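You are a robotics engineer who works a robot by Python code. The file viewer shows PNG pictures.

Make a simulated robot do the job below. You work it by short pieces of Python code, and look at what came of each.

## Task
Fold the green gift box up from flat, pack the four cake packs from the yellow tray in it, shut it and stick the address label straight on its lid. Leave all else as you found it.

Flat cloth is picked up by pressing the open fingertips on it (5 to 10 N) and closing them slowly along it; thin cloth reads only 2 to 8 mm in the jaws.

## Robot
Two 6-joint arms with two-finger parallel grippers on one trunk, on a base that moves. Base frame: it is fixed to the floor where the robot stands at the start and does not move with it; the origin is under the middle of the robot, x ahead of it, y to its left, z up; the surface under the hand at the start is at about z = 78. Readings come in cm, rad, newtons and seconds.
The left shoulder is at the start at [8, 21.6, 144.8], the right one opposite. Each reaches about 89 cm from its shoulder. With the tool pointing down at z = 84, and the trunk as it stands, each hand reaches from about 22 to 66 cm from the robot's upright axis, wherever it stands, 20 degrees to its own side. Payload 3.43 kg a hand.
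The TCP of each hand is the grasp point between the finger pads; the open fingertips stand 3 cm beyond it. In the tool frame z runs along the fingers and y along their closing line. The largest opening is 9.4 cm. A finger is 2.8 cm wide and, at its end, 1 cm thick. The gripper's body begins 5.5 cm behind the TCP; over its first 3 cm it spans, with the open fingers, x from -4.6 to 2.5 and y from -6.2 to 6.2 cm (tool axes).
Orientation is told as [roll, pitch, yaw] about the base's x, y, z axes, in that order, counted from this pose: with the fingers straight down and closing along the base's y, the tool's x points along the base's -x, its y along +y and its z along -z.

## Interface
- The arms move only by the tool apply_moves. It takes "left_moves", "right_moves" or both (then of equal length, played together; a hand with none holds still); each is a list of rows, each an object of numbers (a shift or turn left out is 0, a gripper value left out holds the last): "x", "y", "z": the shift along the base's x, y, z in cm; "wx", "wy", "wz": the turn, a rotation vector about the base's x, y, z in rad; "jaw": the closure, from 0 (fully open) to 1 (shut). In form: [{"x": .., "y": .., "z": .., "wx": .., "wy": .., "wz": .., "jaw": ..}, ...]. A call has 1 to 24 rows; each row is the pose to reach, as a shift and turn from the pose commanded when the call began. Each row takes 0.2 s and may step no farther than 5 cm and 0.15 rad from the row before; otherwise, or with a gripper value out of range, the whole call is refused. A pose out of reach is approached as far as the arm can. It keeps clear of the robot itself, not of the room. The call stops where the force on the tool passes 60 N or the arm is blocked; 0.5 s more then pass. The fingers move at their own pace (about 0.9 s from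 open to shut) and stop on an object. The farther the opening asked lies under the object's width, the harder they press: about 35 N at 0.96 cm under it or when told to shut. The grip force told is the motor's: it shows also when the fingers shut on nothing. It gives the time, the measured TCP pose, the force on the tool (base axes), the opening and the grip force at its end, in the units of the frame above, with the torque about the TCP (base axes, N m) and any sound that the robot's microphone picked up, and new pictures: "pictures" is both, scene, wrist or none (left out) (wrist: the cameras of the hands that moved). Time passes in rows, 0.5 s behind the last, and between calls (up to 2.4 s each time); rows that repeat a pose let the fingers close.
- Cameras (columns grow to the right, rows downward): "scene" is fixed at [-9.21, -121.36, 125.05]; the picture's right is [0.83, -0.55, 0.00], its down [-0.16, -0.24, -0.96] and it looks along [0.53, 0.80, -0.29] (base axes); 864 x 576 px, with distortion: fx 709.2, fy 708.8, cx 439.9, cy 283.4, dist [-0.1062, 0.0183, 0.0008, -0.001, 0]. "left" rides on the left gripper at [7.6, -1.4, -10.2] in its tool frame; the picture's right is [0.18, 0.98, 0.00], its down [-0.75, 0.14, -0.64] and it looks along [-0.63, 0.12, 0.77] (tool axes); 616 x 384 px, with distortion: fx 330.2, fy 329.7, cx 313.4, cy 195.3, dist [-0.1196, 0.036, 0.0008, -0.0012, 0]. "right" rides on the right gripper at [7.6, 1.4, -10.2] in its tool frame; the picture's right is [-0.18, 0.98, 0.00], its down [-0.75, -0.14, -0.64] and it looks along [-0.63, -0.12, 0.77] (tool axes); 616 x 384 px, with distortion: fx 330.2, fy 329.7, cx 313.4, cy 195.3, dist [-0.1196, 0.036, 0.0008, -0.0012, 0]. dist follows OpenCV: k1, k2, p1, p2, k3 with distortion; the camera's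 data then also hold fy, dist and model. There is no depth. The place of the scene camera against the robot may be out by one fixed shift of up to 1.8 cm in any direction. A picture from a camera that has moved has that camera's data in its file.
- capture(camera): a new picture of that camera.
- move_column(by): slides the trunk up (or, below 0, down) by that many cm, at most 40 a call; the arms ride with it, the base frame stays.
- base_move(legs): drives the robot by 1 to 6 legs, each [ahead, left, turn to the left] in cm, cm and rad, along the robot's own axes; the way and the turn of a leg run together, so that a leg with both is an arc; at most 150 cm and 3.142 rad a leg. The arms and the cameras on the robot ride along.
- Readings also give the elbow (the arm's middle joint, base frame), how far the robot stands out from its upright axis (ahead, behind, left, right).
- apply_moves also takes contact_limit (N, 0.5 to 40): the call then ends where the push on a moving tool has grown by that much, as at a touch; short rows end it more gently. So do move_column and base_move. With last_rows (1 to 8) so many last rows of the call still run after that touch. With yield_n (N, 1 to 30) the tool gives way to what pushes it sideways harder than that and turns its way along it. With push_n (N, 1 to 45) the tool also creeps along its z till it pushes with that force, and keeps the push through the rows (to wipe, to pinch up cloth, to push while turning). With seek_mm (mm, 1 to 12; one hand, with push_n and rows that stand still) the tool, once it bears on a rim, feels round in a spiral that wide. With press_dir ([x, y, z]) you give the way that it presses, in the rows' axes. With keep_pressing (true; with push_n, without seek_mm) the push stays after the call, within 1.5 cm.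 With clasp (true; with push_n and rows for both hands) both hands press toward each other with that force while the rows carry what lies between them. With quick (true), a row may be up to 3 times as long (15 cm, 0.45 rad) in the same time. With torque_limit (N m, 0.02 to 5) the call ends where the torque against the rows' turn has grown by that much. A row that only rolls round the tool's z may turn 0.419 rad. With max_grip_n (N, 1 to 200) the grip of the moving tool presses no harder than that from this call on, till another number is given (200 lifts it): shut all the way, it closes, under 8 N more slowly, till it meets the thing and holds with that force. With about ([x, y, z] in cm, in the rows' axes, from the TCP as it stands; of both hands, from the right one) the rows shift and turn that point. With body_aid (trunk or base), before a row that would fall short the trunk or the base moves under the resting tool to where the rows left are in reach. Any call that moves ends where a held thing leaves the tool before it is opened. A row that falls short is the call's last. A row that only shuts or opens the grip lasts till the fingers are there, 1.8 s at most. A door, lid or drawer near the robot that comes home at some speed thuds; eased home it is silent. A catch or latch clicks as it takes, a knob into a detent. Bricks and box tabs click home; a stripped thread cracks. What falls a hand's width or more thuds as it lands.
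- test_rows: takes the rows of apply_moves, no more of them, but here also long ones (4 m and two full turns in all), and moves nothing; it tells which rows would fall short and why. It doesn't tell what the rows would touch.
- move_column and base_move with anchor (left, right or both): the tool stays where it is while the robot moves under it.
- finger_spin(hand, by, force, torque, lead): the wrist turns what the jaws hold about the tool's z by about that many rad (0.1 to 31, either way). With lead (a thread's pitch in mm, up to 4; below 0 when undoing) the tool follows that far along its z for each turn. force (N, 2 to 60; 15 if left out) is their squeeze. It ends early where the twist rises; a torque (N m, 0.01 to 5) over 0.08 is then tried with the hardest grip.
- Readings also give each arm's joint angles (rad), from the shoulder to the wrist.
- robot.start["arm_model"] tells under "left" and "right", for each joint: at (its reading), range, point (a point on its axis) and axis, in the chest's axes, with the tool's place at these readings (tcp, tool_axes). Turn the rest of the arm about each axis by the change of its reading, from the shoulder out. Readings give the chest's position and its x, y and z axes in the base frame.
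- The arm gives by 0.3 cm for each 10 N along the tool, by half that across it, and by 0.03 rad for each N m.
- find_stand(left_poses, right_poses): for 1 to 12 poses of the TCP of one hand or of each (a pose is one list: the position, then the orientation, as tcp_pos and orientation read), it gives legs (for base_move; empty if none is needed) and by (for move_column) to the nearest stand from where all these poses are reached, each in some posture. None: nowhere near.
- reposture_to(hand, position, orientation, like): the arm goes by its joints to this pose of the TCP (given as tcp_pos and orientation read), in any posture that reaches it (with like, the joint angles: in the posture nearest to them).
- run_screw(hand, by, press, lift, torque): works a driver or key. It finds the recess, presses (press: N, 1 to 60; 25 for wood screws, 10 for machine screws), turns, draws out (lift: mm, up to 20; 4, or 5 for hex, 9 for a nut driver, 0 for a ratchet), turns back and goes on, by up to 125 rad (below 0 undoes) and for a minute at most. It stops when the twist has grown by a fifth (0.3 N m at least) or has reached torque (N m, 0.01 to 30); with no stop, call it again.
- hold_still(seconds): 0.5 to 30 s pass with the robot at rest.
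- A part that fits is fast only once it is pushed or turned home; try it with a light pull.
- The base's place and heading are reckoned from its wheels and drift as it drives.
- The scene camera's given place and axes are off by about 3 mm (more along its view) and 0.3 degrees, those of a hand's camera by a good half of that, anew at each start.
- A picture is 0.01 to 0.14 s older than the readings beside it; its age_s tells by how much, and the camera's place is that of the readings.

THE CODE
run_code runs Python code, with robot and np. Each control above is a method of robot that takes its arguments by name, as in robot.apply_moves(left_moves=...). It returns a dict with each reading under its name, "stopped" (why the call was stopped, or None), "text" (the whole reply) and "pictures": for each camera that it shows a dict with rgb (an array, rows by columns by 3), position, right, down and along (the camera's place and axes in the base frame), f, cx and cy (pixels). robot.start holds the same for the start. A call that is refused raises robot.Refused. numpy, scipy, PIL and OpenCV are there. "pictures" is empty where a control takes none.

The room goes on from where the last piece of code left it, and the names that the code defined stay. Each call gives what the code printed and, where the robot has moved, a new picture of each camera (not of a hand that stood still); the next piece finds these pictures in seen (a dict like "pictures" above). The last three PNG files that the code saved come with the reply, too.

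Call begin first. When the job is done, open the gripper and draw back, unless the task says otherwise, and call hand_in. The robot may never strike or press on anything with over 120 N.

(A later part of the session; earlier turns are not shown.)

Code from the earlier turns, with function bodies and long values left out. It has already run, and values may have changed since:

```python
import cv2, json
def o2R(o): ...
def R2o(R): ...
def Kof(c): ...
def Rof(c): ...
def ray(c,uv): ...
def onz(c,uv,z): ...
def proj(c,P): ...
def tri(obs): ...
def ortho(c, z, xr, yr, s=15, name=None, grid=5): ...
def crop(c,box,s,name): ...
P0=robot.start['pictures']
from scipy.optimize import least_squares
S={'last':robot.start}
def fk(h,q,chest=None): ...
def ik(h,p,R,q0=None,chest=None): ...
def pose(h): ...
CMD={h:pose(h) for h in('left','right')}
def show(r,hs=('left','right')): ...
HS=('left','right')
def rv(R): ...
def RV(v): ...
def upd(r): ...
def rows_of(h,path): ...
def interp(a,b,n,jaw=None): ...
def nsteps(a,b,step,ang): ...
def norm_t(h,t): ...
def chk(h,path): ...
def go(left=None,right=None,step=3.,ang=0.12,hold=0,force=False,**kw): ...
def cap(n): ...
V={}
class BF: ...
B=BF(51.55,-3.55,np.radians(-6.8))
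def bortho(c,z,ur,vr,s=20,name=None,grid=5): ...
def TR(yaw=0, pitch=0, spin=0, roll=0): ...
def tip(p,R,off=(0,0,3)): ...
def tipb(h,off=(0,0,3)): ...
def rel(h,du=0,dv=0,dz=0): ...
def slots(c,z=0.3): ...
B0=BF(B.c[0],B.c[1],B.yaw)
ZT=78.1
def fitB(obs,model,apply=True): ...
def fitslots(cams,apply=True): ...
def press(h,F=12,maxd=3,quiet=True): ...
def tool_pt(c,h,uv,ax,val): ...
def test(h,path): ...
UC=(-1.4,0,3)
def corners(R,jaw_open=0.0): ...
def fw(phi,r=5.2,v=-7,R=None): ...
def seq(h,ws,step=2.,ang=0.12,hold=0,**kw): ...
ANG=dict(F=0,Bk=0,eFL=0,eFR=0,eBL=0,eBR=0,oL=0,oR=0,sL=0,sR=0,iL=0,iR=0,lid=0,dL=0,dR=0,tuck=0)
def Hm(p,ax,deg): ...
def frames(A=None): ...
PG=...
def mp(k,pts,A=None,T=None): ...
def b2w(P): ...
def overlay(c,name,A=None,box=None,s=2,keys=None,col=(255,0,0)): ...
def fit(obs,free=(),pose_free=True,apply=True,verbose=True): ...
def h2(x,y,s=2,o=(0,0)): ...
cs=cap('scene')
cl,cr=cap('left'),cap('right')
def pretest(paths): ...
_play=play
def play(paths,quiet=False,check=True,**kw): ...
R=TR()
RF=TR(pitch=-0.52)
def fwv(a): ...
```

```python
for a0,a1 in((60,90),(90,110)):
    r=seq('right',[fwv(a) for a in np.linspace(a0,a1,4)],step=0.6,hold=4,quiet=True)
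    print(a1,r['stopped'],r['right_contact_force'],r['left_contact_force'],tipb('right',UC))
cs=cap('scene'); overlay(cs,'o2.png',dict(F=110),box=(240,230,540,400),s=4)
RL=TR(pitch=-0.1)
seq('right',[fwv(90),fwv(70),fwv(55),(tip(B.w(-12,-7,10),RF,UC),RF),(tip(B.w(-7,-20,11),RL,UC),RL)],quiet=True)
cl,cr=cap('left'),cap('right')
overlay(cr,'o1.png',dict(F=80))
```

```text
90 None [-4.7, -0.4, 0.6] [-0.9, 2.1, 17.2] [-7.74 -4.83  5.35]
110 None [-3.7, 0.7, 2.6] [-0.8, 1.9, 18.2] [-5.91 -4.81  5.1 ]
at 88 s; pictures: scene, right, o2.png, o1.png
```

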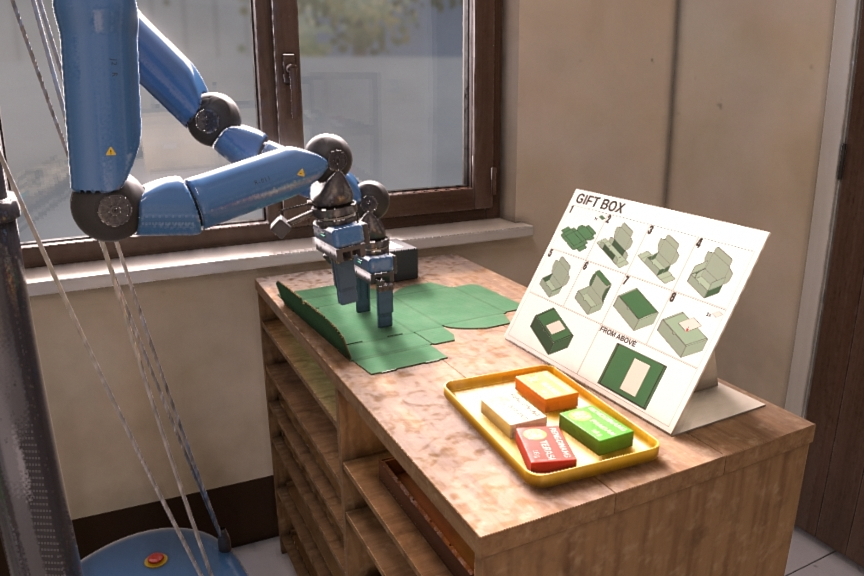

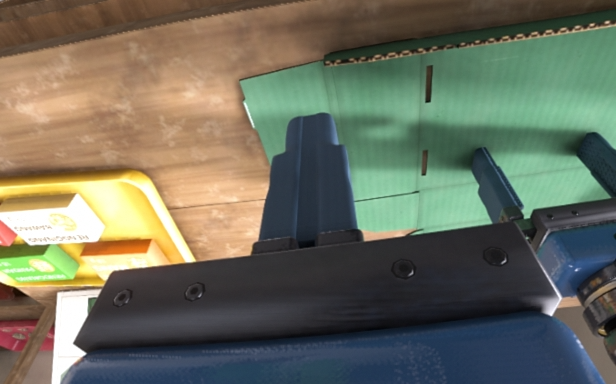

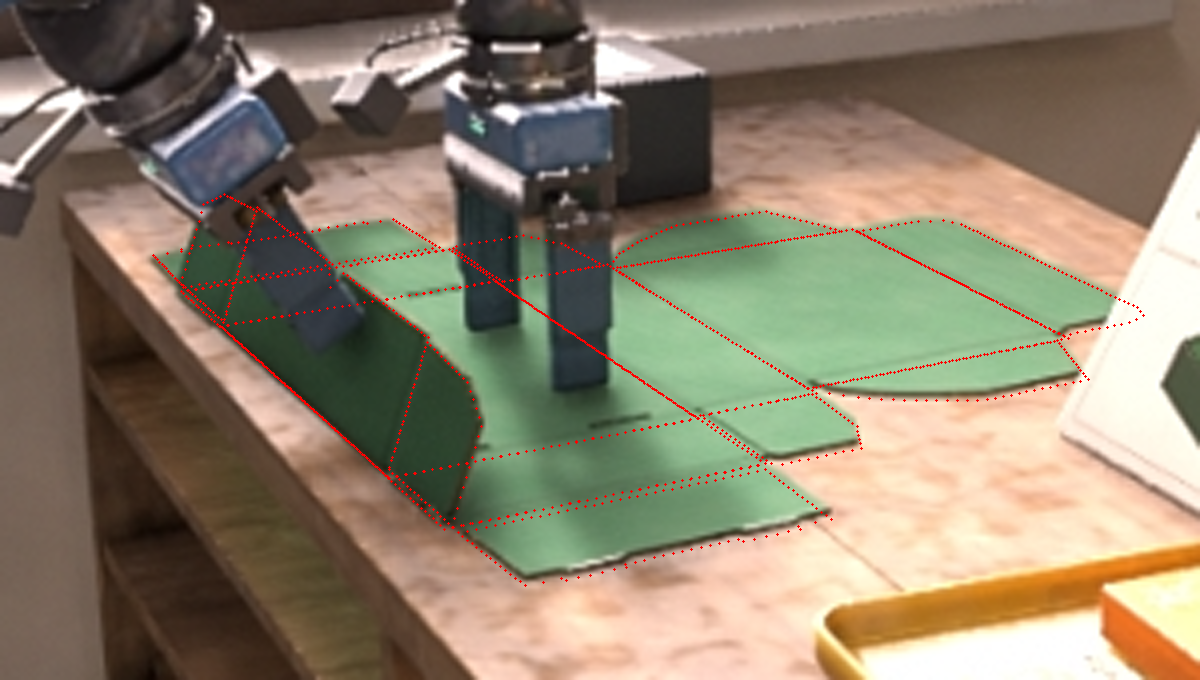

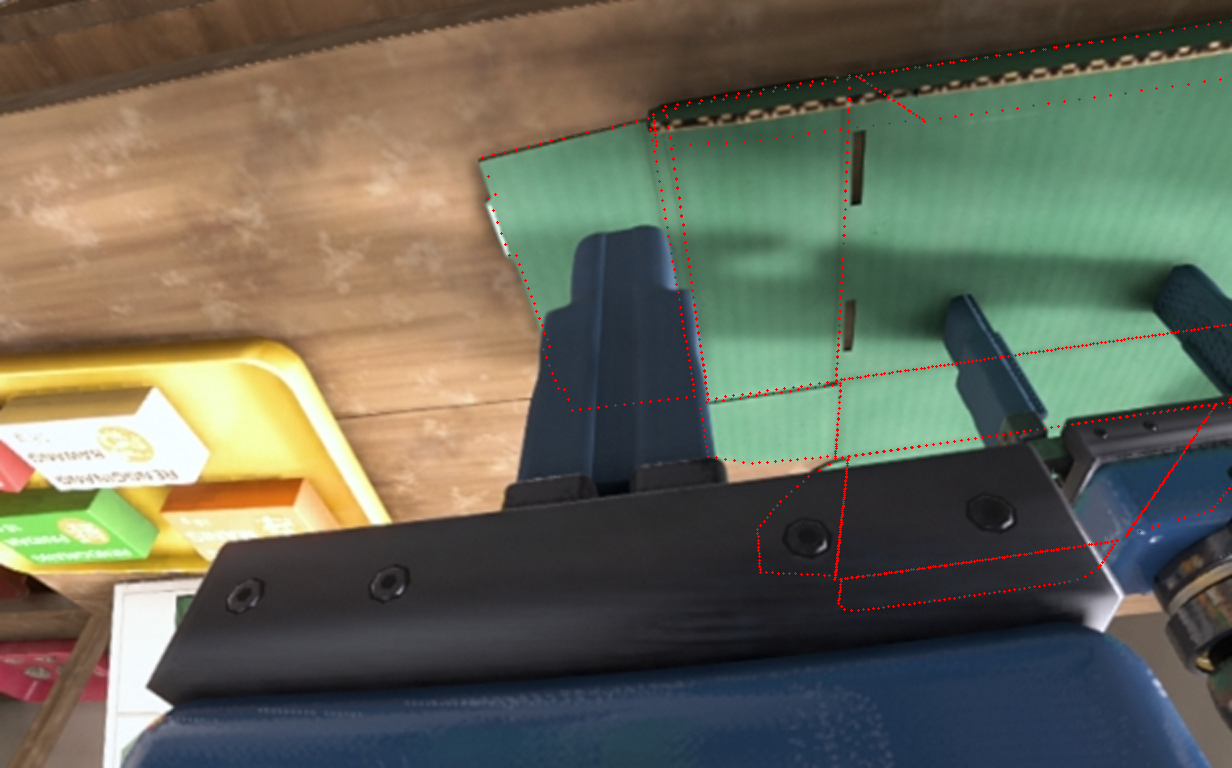

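```python
fit([(cr,'iR',(-7.1,-25.4),h2(481,159)),(cr,'bot',(-4.04,-11.24),h2(858,167)),(cr,'bot',(4.04,-11.24),h2(850,325)),(cr,'bot',(7.8,-11.6),h2(838,382)),(cr,'F',(-14.15,-11.6),h2(925,92)),(cl,'bot',(4.04,-11.24),(86,99)),(cl,'bot',(4.04,11.24),(545,174))],['F'])
RF=TR(pitch=-0.66)
def fwv(a): return fw(a,5.2,-6)
seq('right',[(tip(B.w(-12,-8,10),RF,UC),RF),fwv(55)],quiet=True)
for a0,a1 in((55,105),(105,127)):
    r=seq('right',[fwv(a) for a in np.linspace(a0,a1,5)],step=0.6,hold=4,quiet=True)
    print(a1,r['stopped'],r['right_contact_force'],r['left_contact_force'],tipb('right',UC))
cs=cap('scene'); overlay(cs,'o2.png',dict(F=127),box=(240,230,540,400),s=4)
seq('right',[fwv(110),fwv(90),fwv(70),(tip(B.w(-10,-7,10),RF,UC),RF),(tip(B.w(-7,-20,11),RL,UC),RL)],quiet=True)
cl,cr=cap('left'),cap('right')
overlay(cr,'o1.png',dict(F=90))
```

```text
dpose [-0.06 -0.07] 0.09 {'F': 73.7} res [1.3 1.  0.5 0.8 1.6 3.4 3.1] B0 [-3.33  0.04] 2.52
105 None [-2.3, -0.3, 0.3] [-1.0, 2.4, 17.6] [-6.26 -5.89  4.96]
127 None [-5.5, 0.3, 0.8] [-0.5, 1.8, 17.3] [-4.62 -5.79  4.28]
at 99 s; pictures: scene, o2.png, o1.png
```

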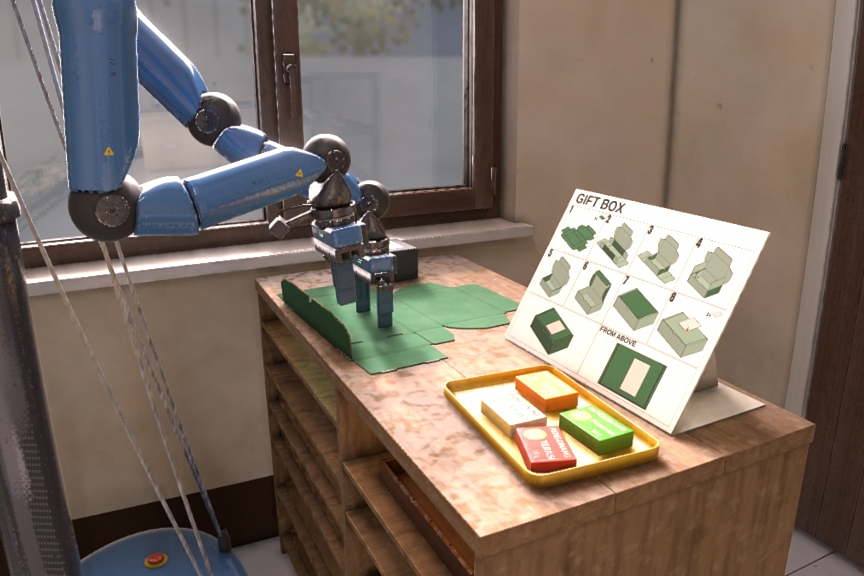

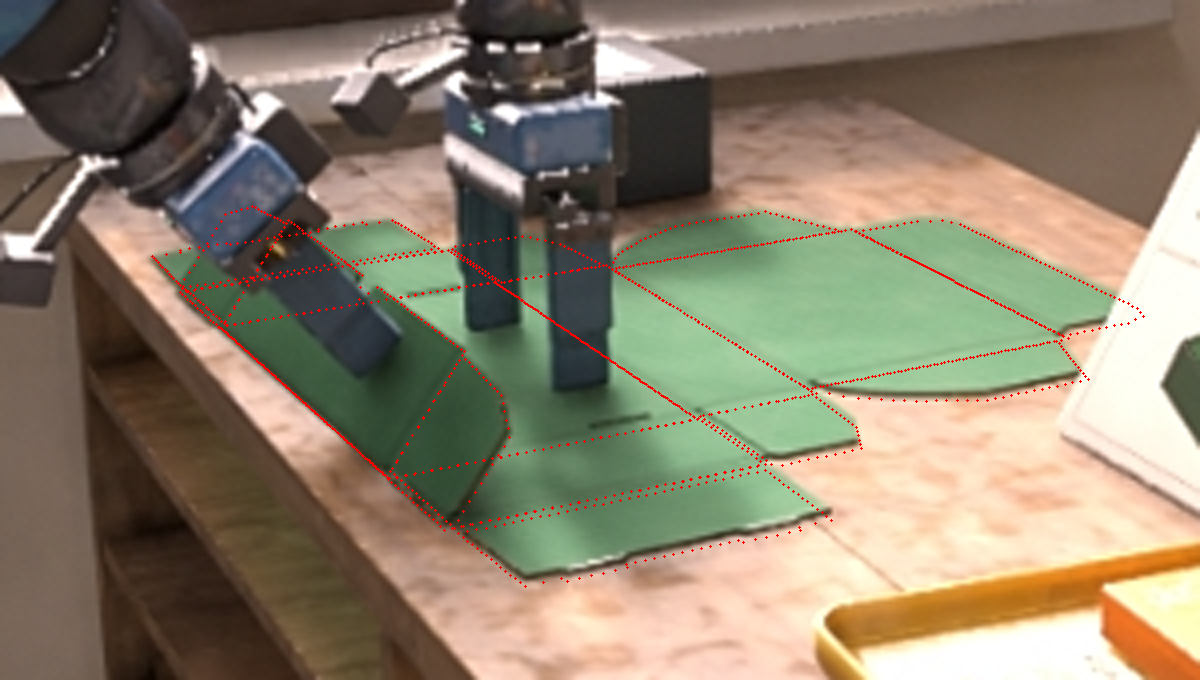

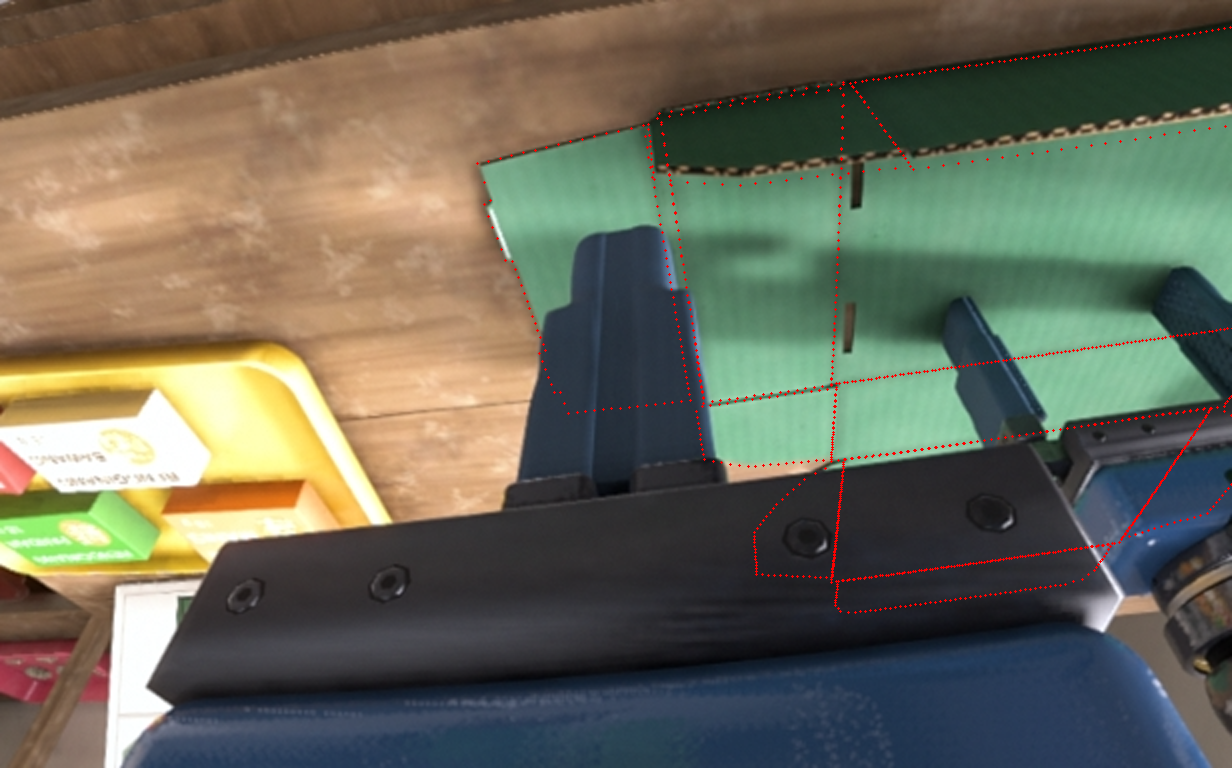

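```python
fit([(cr,'iR',(-7.1,-25.4),h2(481,163)),(cr,'bot',(4.04,-11.24),h2(849,327)),(cr,'bot',(7.8,-11.6),h2(836,386)),(cr,'F',(-14.15,-11.6),h2(910,155)),(cr,'eFR',(-12.4,-18.85),h2(657,168)),(cl,'bot',(4.04,-11.24),(86,99)),(cl,'bot',(4.04,11.24),(545,174))],['F'])
from matplotlib.path import Path as MPath
```

```text
dpose [-0.01  0.04] -0.04 {'F': 86.4} res [1.6 1.1 0.5 2.9 1.9 4.3 2.3] B0 [-3.34  0.08] 2.48
Traceback (most recent call last):
  File "code27", line 3, in <module>
    from matplotlib.path import Path as MPath
ModuleNotFoundError: No module named 'matplotlib'
at 99 s; pictures: none, as the robot has not moved
```

```python
sc=P0['scene']
# scene camera shift from flat blank in start picture (picks from 5x crop at 250,220)
Bsave=(B.c[0],B.c[1],B.yaw); B.set(B0.c[0],B0.c[1],B0.yaw)
A0={k:0 for k in ANG}
pk=[((-4.04,-11.24),(592,601)),((4.04,-11.24),(795,565)),((-4.04,11.24),(394,431)),((4.04,11.24),(580,403)),((-7.1,-25.4),(665,752)),((7.1,-25.4),(1043,680)),((-7.1,25.4),(235,353)),((14.15,-11.2),(1038,521)),((7.8,-11.6),(890,551)),((-7.8,11.6),(304,441)),((7.8,11.6),(658,387)),((-7.8,-11.6),(498,622))]
W=b2w([[p[0],p[1],0.15] for p,_ in pk]); U=np.array([h2(*q,5,(250,220)) for _,q in pk])
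def adj(c,x):
    d=dict(c); Rr=RV(np.array(x[3:])/100); d['position']=np.array(c['position'])+x[:3]
    for k in('right','down','along'): d[k]=Rr@np.array(c[k])
    return d
r=least_squares(lambda x:np.r_[(proj(adj(sc,x),W)-U).ravel(),x[:3]*0.4,x[3:]*1.5],np.zeros(6)); SX=r.x; print(SX,r.fun.round(1))
B.set(*Bsave)
def SC(c=None): return adj(cap('scene') if c is None else c,SX)
s0=SC(sc)
print('card BL,BR',onz(s0,[(504,338),(671,434)],ZT))
print('card TL',tri([(s0,(576,189)),(V['R3'],(616-62/2.5,260-326/2.5))]))
print('card TR',tri([(s0,(770,232)),(V['R3'],(616-1206/2.5,260-148/2.5))]))
print('disp base',onz(s0,[h2(630,317,5,(250,220)),h2(838,288,5,(250,220)),h2(537,262,5,(250,220))],ZT))
print('disp top',tri([(s0,h2(835,143,5,(250,220))),(V['L5'],(384,244))]))
print('tray',onz(s0,[(446,385),(556,366),(659,448),(532,480)],ZT+2))
print('table',onz(s0,[(256,279),(460,254),(815,427),(480,540)],ZT))
```

```text
[-0.04 -0.6  -0.68  0.54  0.12 -0.05] [ 0.1 -0.   0.   0.1  0.6 -0.4 -0.4 -0.2 -0.5  0.6  0.8 -0.2 -0.4 -0.3 -0.8  0.4  0.   0.2  0.8 -0.2 -0.3  0.1 -0.  -0.2 -0.  -0.2 -0.3  0.8  0.2
 -0.1]
card BL,BR [[ 67.56 -27.1   78.1 ]
 [ 63.42 -68.61  78.1 ]]
card TL (array([ 82.13, -28.87, 104.57]), [array([-0.4, -0.4]), array([-1. , -0.7])])
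card TR (array([ 77.65, -70.78, 104.66]), [array([-0.1,  0. ]), array([ 0., -0.])])
disp base [[65.32 17.69 78.1 ]
 [75.87 16.4  78.1 ]
 [66.15 28.7  78.1 ]]
disp top (array([76.45, 17.24, 85.07]), [array([ 0.5, -0.5]), array([ 0.5, -1.3])])
tray [[ 44.85 -41.76  80.1 ]
 [ 63.26 -45.67  80.1 ]
 [ 56.14 -72.41  80.1 ]
 [ 38.42 -68.85  80.1 ]]
table [[ 43.33  36.85  78.1 ]
 [ 97.37  29.26  78.1 ]
 [ 81.49 -79.34  78.1 ]
 [ 28.56 -72.22  78.1 ]]
at 99 s; pictures: none, as the robot has not moved
```

```python
def samp(poly,d=0.35):
    P=np.array(poly,np.float32); out=[]
    for a,b in zip(P,np.roll(P,-1,0)): out+=list(np.linspace(a,b,max(2,int(np.linalg.norm(a-b)/0.2))))
    for x in np.arange(P[:,0].min(),P[:,0].max(),d):
        for y in np.arange(P[:,1].min(),P[:,1].max(),d):
            if cv2.pointPolygonTest(P,(float(x),float(y)),False)>0: out.append((x,y))
    return np.array(out,float)
PS={k:samp(PG[k]) for k in PG}
def quad(a,b,c,d=0.7):
    a,b,c=map(np.array,(a,b,c)); n=int(np.linalg.norm(b-a)/d)+2; m=int(np.linalg.norm(c-a)/d)+2
    s,t=np.meshgrid(np.linspace(0,1,n),np.linspace(0,1,m)); return a+s.reshape(-1,1)*(b-a)+t.reshape(-1,1)*(c-a)
ENV={'card':quad((67.4,-27.1,78.1),(63.3,-68.6,78.1),(82.1,-28.6,104.6)),
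 'disp':np.r_[quad((65.2,17.6,85.2),(76.5,16.4,85.2),(66.4,28.7,85.2),.5),quad((65.2,17.6,78),(76.5,16.4,78),(65.2,17.6,85.2),.5),quad((65.2,17.6,78),(66.4,28.7,78),(65.2,17.6,85.2),.5),quad((61.5,19,85.2),(66,18.5,85.2),(62.3,27,85.2),.5)],
 'tray':quad((44,-40.5,81.3),(63.8,-44.5,81.3),(37.8,-69.5,81.3)),
 'table':np.r_[quad((42.9,36.8,78.1),(96,30,78.1),(29.6,-73,78.1),1.0)],
 'sill':quad((20,40,86),(100,30.5,86),(21,50,86),1.5)}
def sdbox(P,lo,hi):
    lo,hi=np.array(lo,float),np.array(hi,float); q=np.abs(P-(lo+hi)/2)-(hi-lo)/2
    return np.linalg.norm(np.maximum(q,0),axis=1)+np.minimum(q.max(1),0)
def sdcap(P,a,b,r):
    ab=b-a;t=np.clip((P-a)@ab/(ab@ab+1e-9),0,1);return np.linalg.norm(P-a-t[:,None]*ab,axis=1)-r
def gparts(h,op):
    g=op/2; sy=-1 if h=='left' else 1
    return {'tip+':((-1.4,g,0.4),(1.4,g+1,3)),'tip-':((-1.4,-g-1,0.4),(1.4,-g,3)),'fin+':((-1.45,g,-5.5),(1.45,g+1.55,0.4)),'fin-':((-1.45,-g-1.55,-5.5),(1.45,-g,0.4)),
     'body':((-2.5,-6.2,-11),(2.5,6.2,-5.5)),'bump':((-4.6,-3,-12),(-2.5,3,-6)),'flange':((-3.6,-3.6,-17),(3.6,3.6,-11)),'cam':((6,sy*1.4-2.3,-13.6),(10.4,sy*1.4+2.3,-9))}
def clear(h,p,R,op=0,A=None,M=None,thr=1.5,env=True,arm=True,extra=None,q0=None):
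    T=frames(A); objs={}
    for k in PG:
        P=mp(k,PS[k],T=T)
        if M is not None: P=P@M[:3,:3].T+M[:3,3]
        objs[k]=b2w(P)
    if env: objs.update(ENV)
    if extra: objs.update(extra)
    caps={}
    if arm:
        q,e=ik(h,p,R,q0); pts=fk(h,q)[2]
        caps={'wrist':(pts[5],pts[5],4.5),'fore':(pts[3],pts[5],4.8),'upper':(pts[1],pts[3],6.5)}
    out={}
    for k,P in objs.items():
        Q=(P-p)@R; m=np.linalg.norm(Q-[0,0,-7],axis=1)<18; best=(99,'')
        if m.any():
            for n,(lo,hi) in gparts(h,op).items(): best=min(best,(sdbox(Q[m],lo,hi).min(),n))
        for n,(a,b,r) in caps.items(): best=min(best,(sdcap(P,a,b,r).min(),n))
        if best[0]<thr: out[k]=(round(float(best[0]),2),best[1])
    if arm and e>0.2: out['IK']=round(float(e),1)
    return out
ch=np.array(S['last']['chest position'])-[0,0,14]
RP=TR(spin=-np.pi/2)
pp=tip(B.w(-7.85,2.5,2.2),RP)
print(ik('left',pp,RP,chest=ch))
for t in(20,30):
    Rt=B.R@RV([0,-np.radians(t),0])@B.R.T; c0=B.w(-7.65,0,0)
    print(ik('left',c0+Rt@(pp-c0)+[0,0,3],Rt@RP,chest=ch))
RU=TR(yaw=np.radians(80),pitch=-np.radians(66),spin=np.pi)
print(RU)
print(ik('right',tip(B.w(17,-9,2),RU),RU,chest=ch))
RU=TR(yaw=np.radians(80),pitch=-np.radians(60),spin=np.pi/2)
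print(ik('right',tip(B.w(17,-9,2),RU),RU,chest=ch))
RU=TR(yaw=np.radians(80),pitch=-np.radians(60),spin=-np.pi/2)
print(RU,ik('right',tip(B.w(17,-9,2),RU),RU,chest=ch))
```

```text
(array([-0.58,  0.13,  0.  ,  1.82,  0.  , -1.95, -1.07]), np.float64(7.767388700599123e-13))
(array([-0.71, -0.05,  0.  ,  2.08, -0.21, -1.74, -1.  ]), np.float64(3.5638820369605654e-14))
(array([-0.8 , -0.16,  0.  ,  2.12, -0.34, -1.56, -0.91]), np.float64(3.1100102812069993e-10))
[[ 0.1   0.97  0.23]
 [ 0.39 -0.25  0.89]
 [ 0.91 -0.   -0.41]]
(array([ 0.24,  0.63,  0.  ,  0.6 ,  1.18, -1.43,  1.26]), np.float64(2.586357369325571e-14))
(array([ 0.19,  0.46,  0.  ,  1.07,  0.95, -1.44, -3.  ]), np.float64(3.954292058927696))
[[-0.97  0.12  0.21]
 [ 0.25  0.48  0.84]
 [-0.    0.87 -0.5 ]] (array([ 0.22,  0.58,  0.  ,  0.77,  1.06, -1.43, -0.18]), np.float64(3.696241674404802e-14))
at 99 s; pictures: none, as the robot has not moved
```

```python
def jawv(op): return float(np.clip(1-op/9.42,0,1))
def sync():
    for h in HS: CMD[h]=pose(h)
go(left=(rel('left',dz=4),),quiet=True)
RP=TR(spin=-np.pi/2,pitch=-0.06)
R=TR(pitch=-0.5)
go(left=(tip(B.w(0,4,8.5),R),R,jawv(3)),right=(tip(B.w(-2,-26,8.5),R),R),quiet=True)
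r=upd(robot.move_column(by=-16,anchor='both')); show(r); print(r['chest position']); sync()
pp=tip(B.w(-7.8,2.5,2.2),RP)
for dz in(6,0): print(ik('left',pp+[0,0,dz],RP))
```

```text
t 104.8 stopped: None
  left [47.28  1.3  89.33] o [-0.002, -0.501, -0.074] F [ 0.4 -0.3 -0.1] M [ 0.01 -0.02 -0.03] op 3.0 g 0.0 q [-0.59  0.09  0.    2.07 -0.24 -1.71  0.43]
  right [ 43.06 -28.56  89.39] o [0.0, -0.498, -0.073] F [-1.   0.2 -0.6] M [ 0.   -0.02  0.  ] op 0.0 g 27.3 q [ 0.24 -0.16  0.    2.33  0.08 -1.68 -0.14]
[0.02, -0.16, 128.85]
(array([-0.6 ,  0.11,  0.  ,  2.06, -0.04, -2.01, -1.07]), np.float64(2.6330173137513238))
(array([-0.6 ,  0.11,  0.  ,  1.91, -0.03, -1.97, -1.06]), np.float64(8.740576302764084e-09))
at 105 s; pictures: scene, right, left
```

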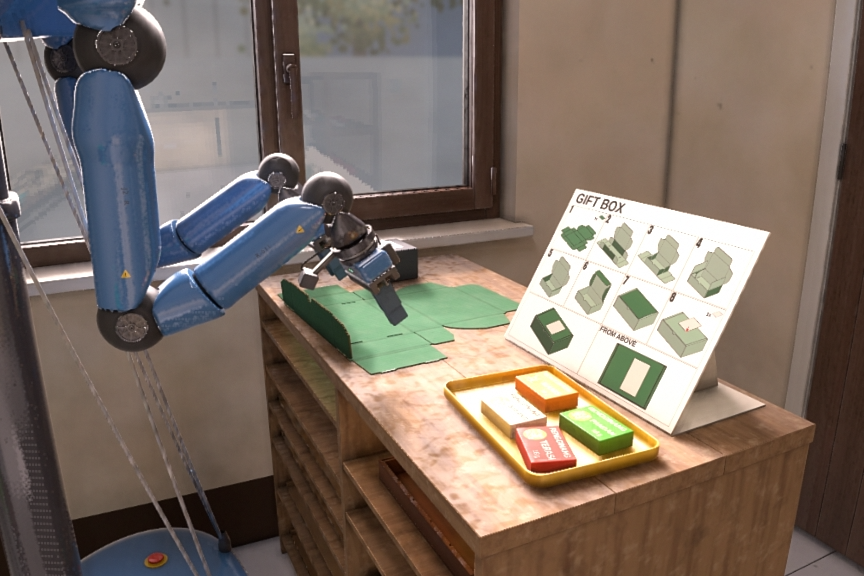

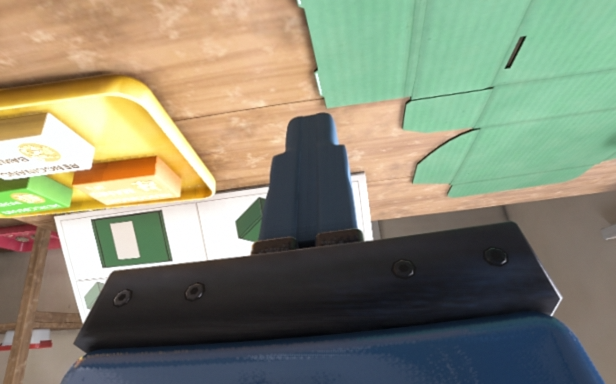

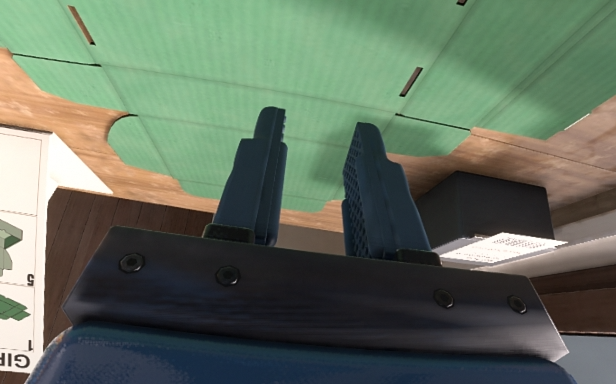

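```python
R1=TR(spin=-np.pi/2,pitch=-0.33); RP=TR(spin=-np.pi/2,pitch=-0.08)
seq('left',[(tip(B.w(-7.9,2.5,8.6),R1),R1),(tip(B.w(-7.75,2.5,2.2),RP),RP)],step=1.5,hold=1)
overlay(cap('left'),'o1.png',keys=['F','bot','eFR'])
```

```text
t 108.9 stopped: None
  left [40.57  0.06 83.24] o [0.077, -0.001, -1.646] F [-0.3  0.4 -0.4] M [ 0.02 -0.03  0.  ] op 3.0 g 0.0 q [-0.61  0.1   0.    1.92 -0.04 -1.96 -1.06]
  >> left joints allow a turn about the tool's z of: [1.92, -4.014]
at 109 s; pictures: scene, left, o1.png
```

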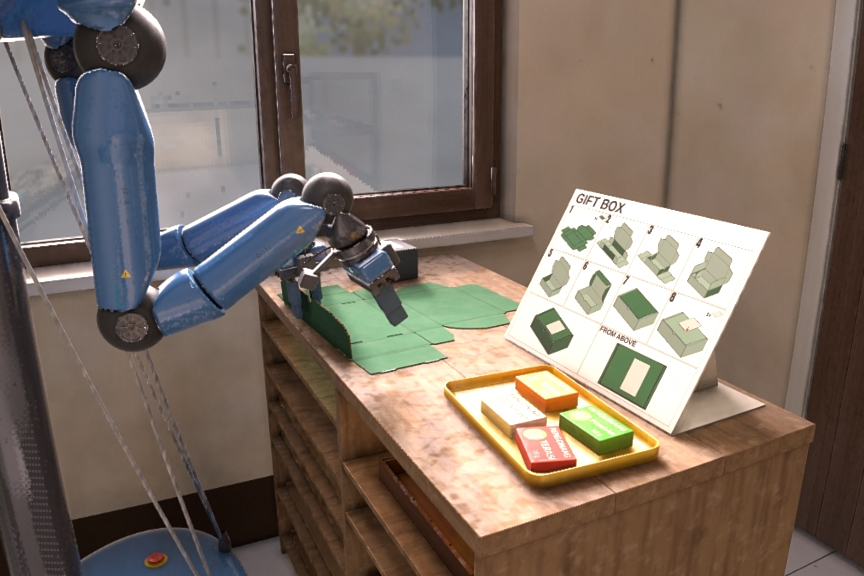

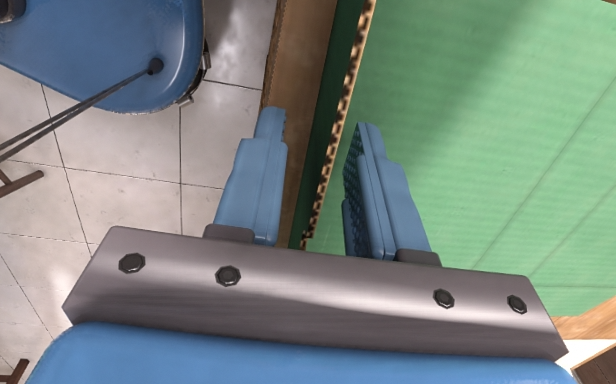

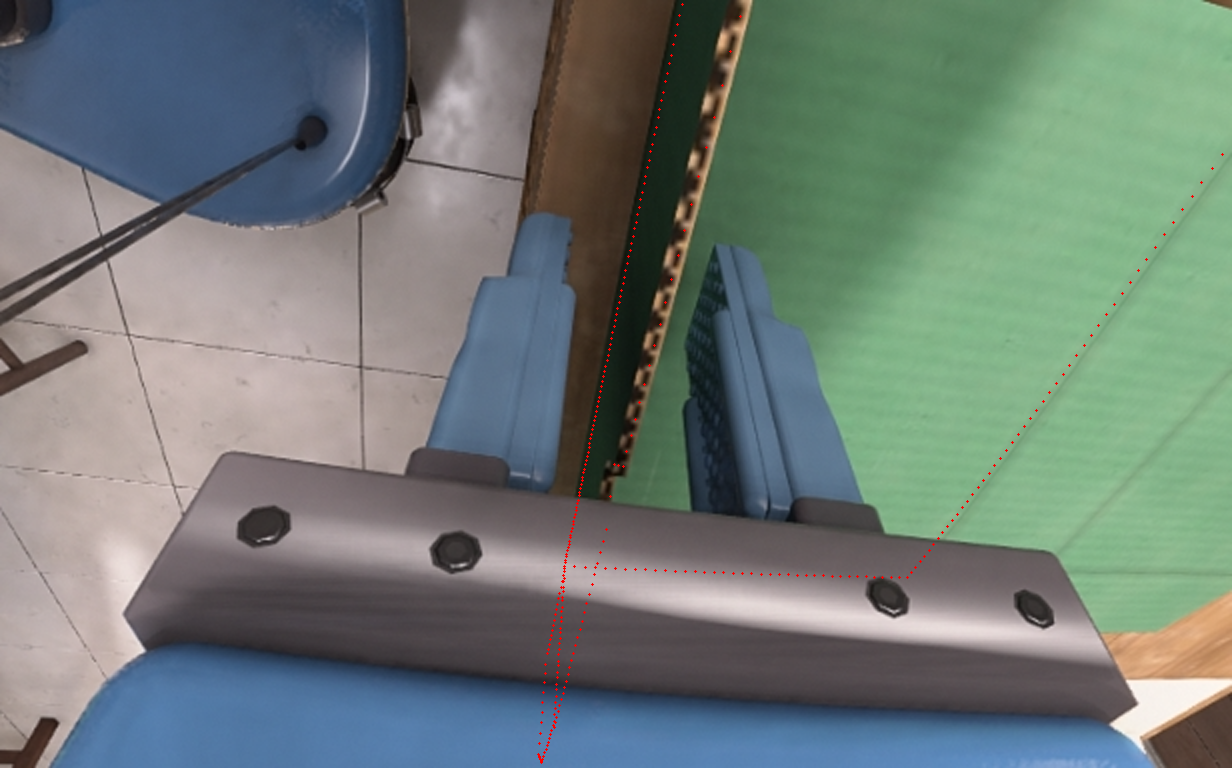

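```python
R=TR(pitch=-0.5)
go(right=(tip(B.w(0,-31,9),R),R),quiet=True)
r=go(left=(None,None,1.0),hold=5,max_grip_n=18)
PG0=CMD['left']
def tilt(t,dz=0.,du=0.):
    Rt=B.R@RV([0,-np.radians(t),0])@B.R.T; c0=B.w(-7.65,0,0.07)
    return (c0+Rt@(PG0[0]-c0)+B.R@[du,0,dz],Rt@PG0[1])
seq('left',[tilt(t,0.1) for t in(5,10,15,20,25,30)],ang=0.04,hold=4)
cs=SC(); crop(cs,(240,200,560,400),4,'o1.png')
```

```text
t 112.3 stopped: None
  left [40.59  0.05 83.28] o [0.077, -0.003, -1.647] F [0.5 0.2 0.8] M [-0.06 -0.01  0.06] op 0.74 g 17.1 q [-0.61  0.1   0.    1.92 -0.04 -1.96 -1.06]
  >> left joints allow a turn about the tool's z of: [1.92, -4.014]
t 116.8 stopped: None
  left [38.2   0.12 82.39] o [0.6, 0.002, -1.647] F [-0.8 -0.8 -0.6] M [-0.04  0.09 -0.02] op 0.74 g 17.5 q [-0.84 -0.2   0.    2.1  -0.41 -1.45 -0.85]
  >> left joints allow a turn about the tool's z of: [2.094, -3.84]
at 117 s; pictures: scene, right, left, o1.png
```

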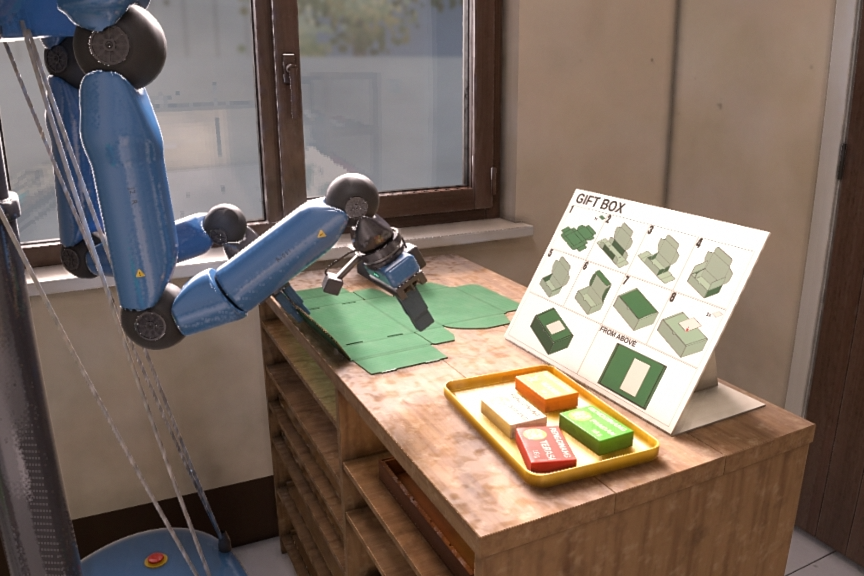

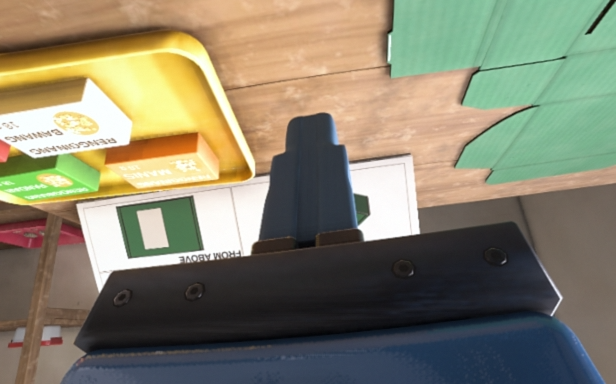

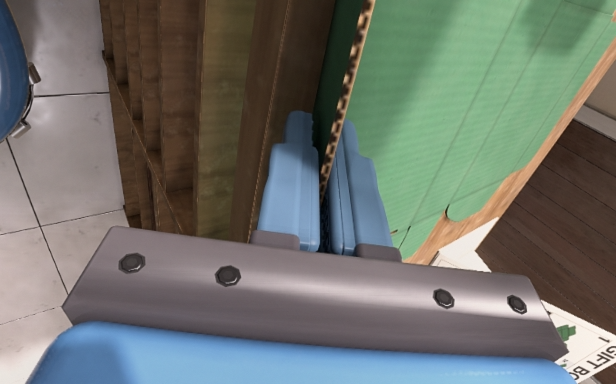

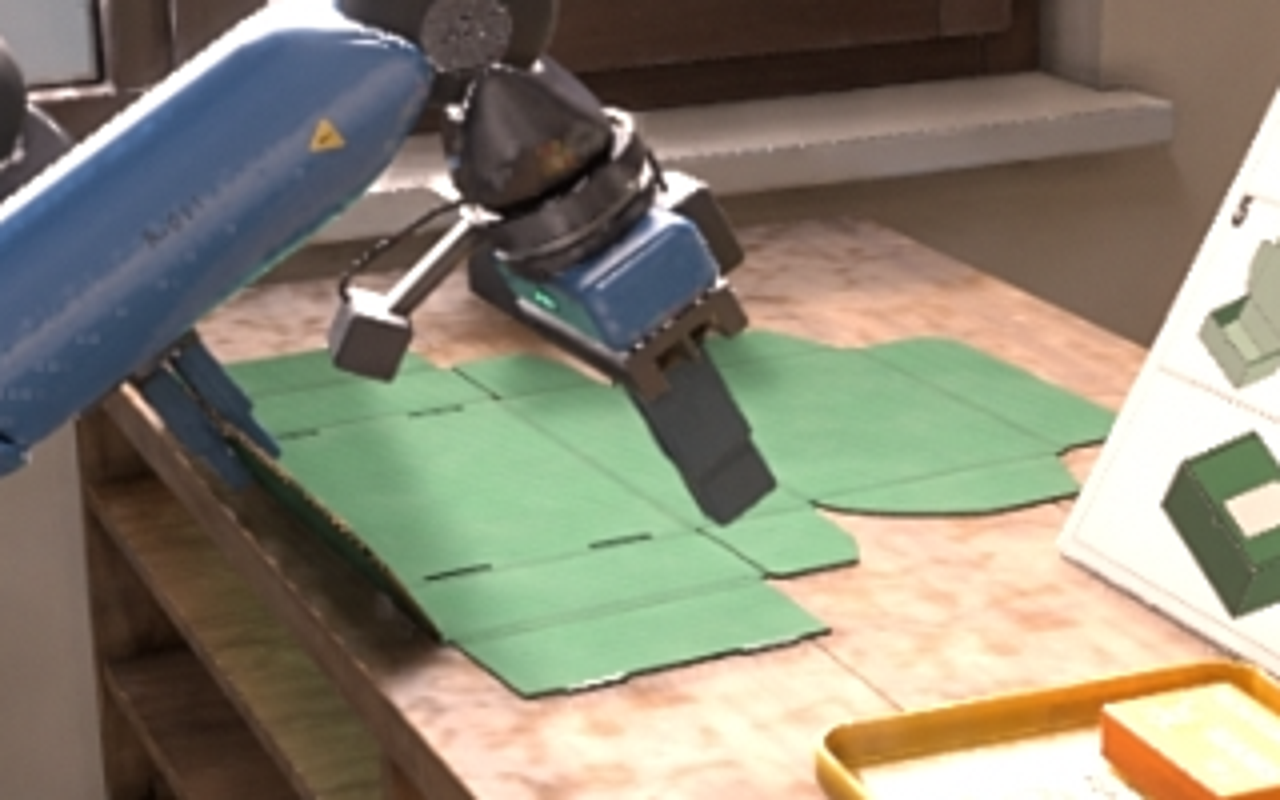

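```python
r=upd(robot.hold_still(seconds=3)); show(r)
crop(seen['left'],(230,60,430,270),5,'o1.png')
overlay(cs,'o2.png',dict(F=56),box=(240,230,540,400),s=4)
```

```text
t 119.8 stopped: None
  left [38.2   0.11 82.39] o [0.6, 0.002, -1.647] F [ 0.1  0.5 -0.2] M [-0.05  0.1   0.01] op 0.74 g 17.2 q [-0.84 -0.2   0.    2.1  -0.41 -1.46 -0.85]
  right [ 44.66 -33.89  89.61] o [0.0, -0.503, -0.081] F [ 0.4 -0.2 -0.6] M [-0.03  0.02 -0.01] op 0.0 g 27.3 q [ 0.41 -0.07  0.    2.26  0.16 -1.7  -0.27]
at 120 s; pictures: scene, o1.png, o2.png
```

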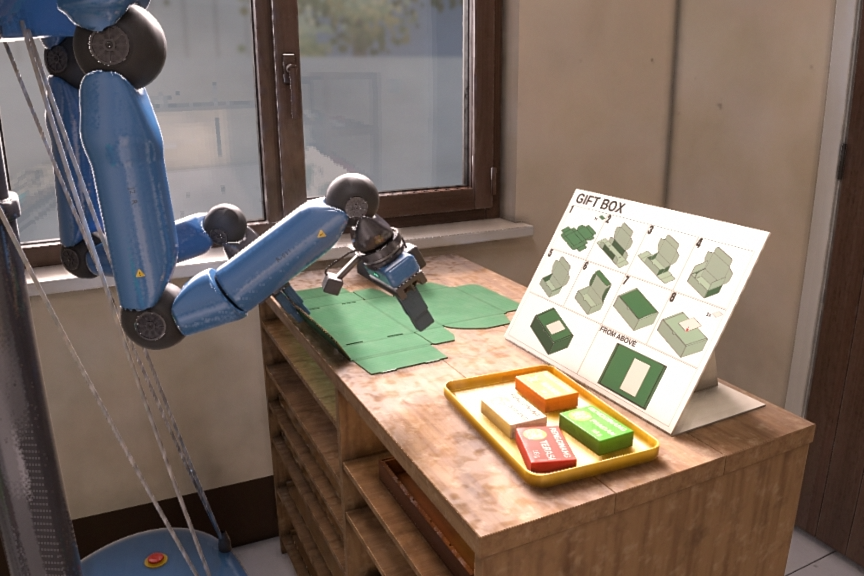

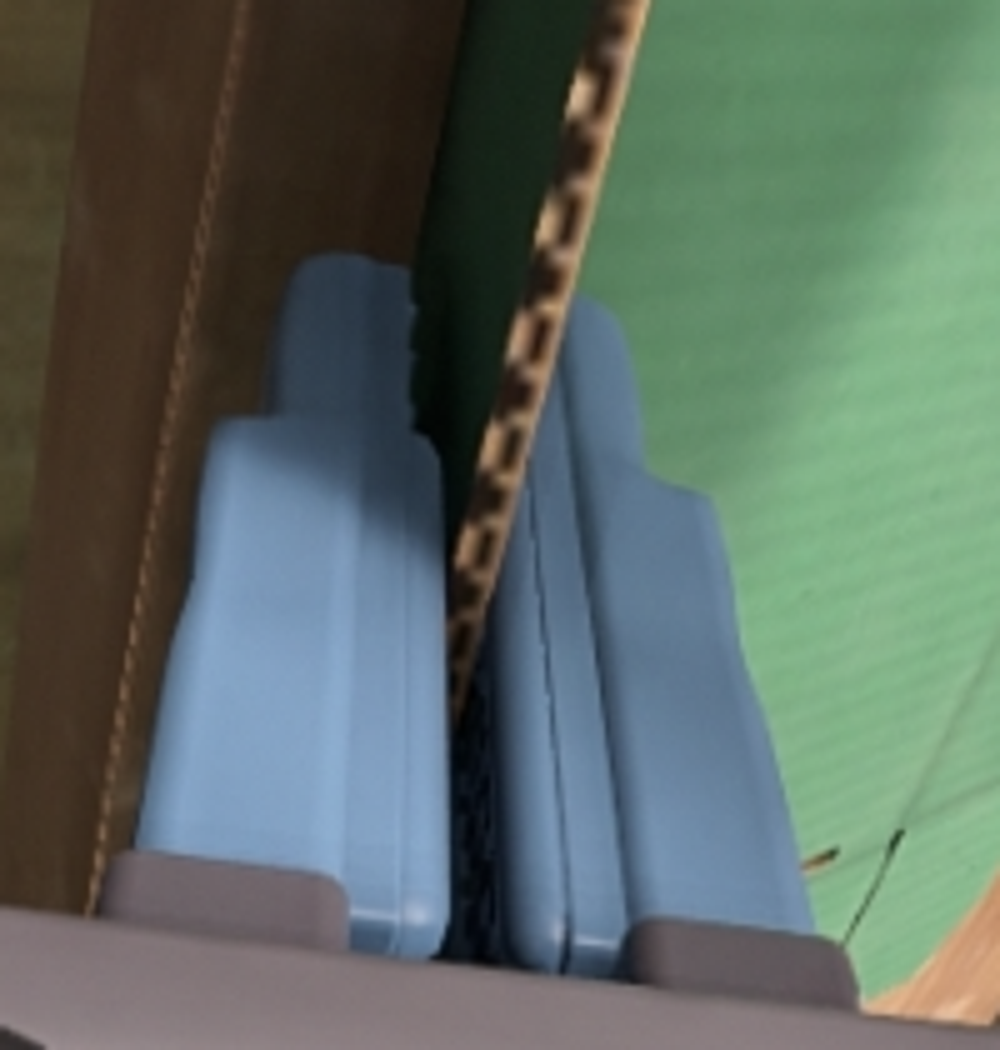

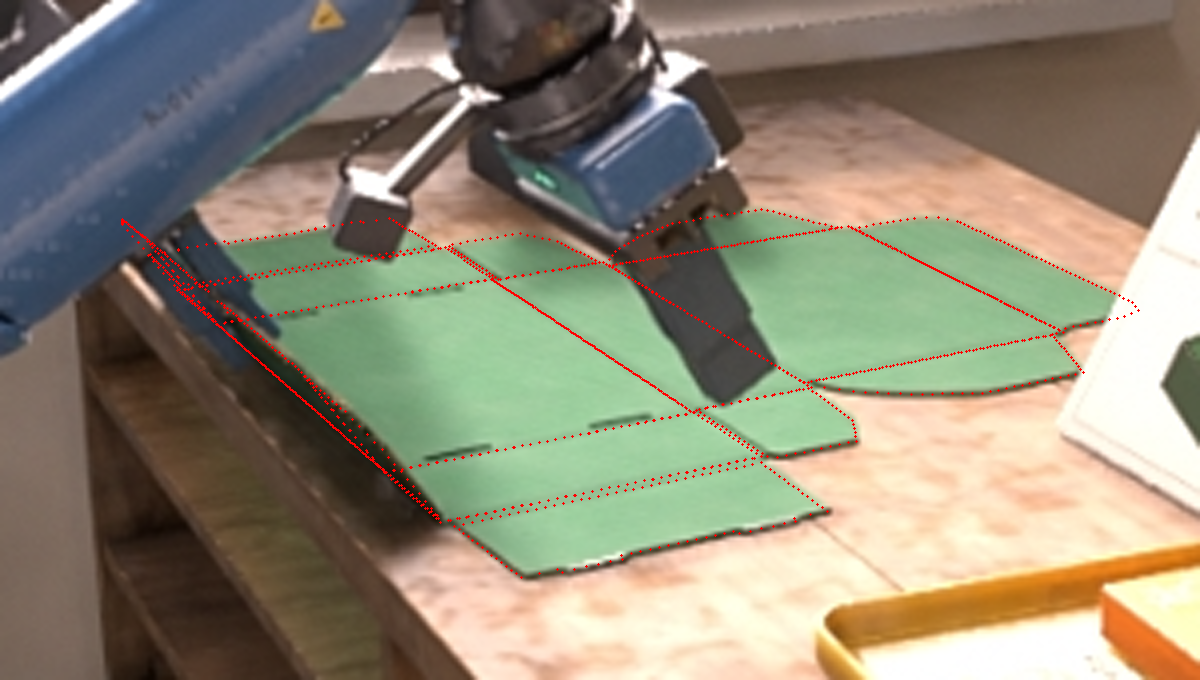

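```python
seq('left',[tilt(28,4,0.2),tilt(26,9,0.8),tilt(26,15,1.8)],step=0.8,ang=0.04,hold=4)
cs=SC(); crop(cs,(240,170,560,400),4,'o1.png')
```

```text
t 125.3 stopped: None
  left [40.16 -0.13 97.59] o [0.537, 0.004, -1.65] F [-0.1 -0.2 -0.7] M [ 0.02  0.09 -0.01] op 0.74 g 17.1 q [-0.77  0.09  0.    2.36 -0.37 -2.   -1.11]
  >> left joints allow a turn about the tool's z of: [1.745, -4.014]
at 125 s; pictures: scene, left, o1.png
```

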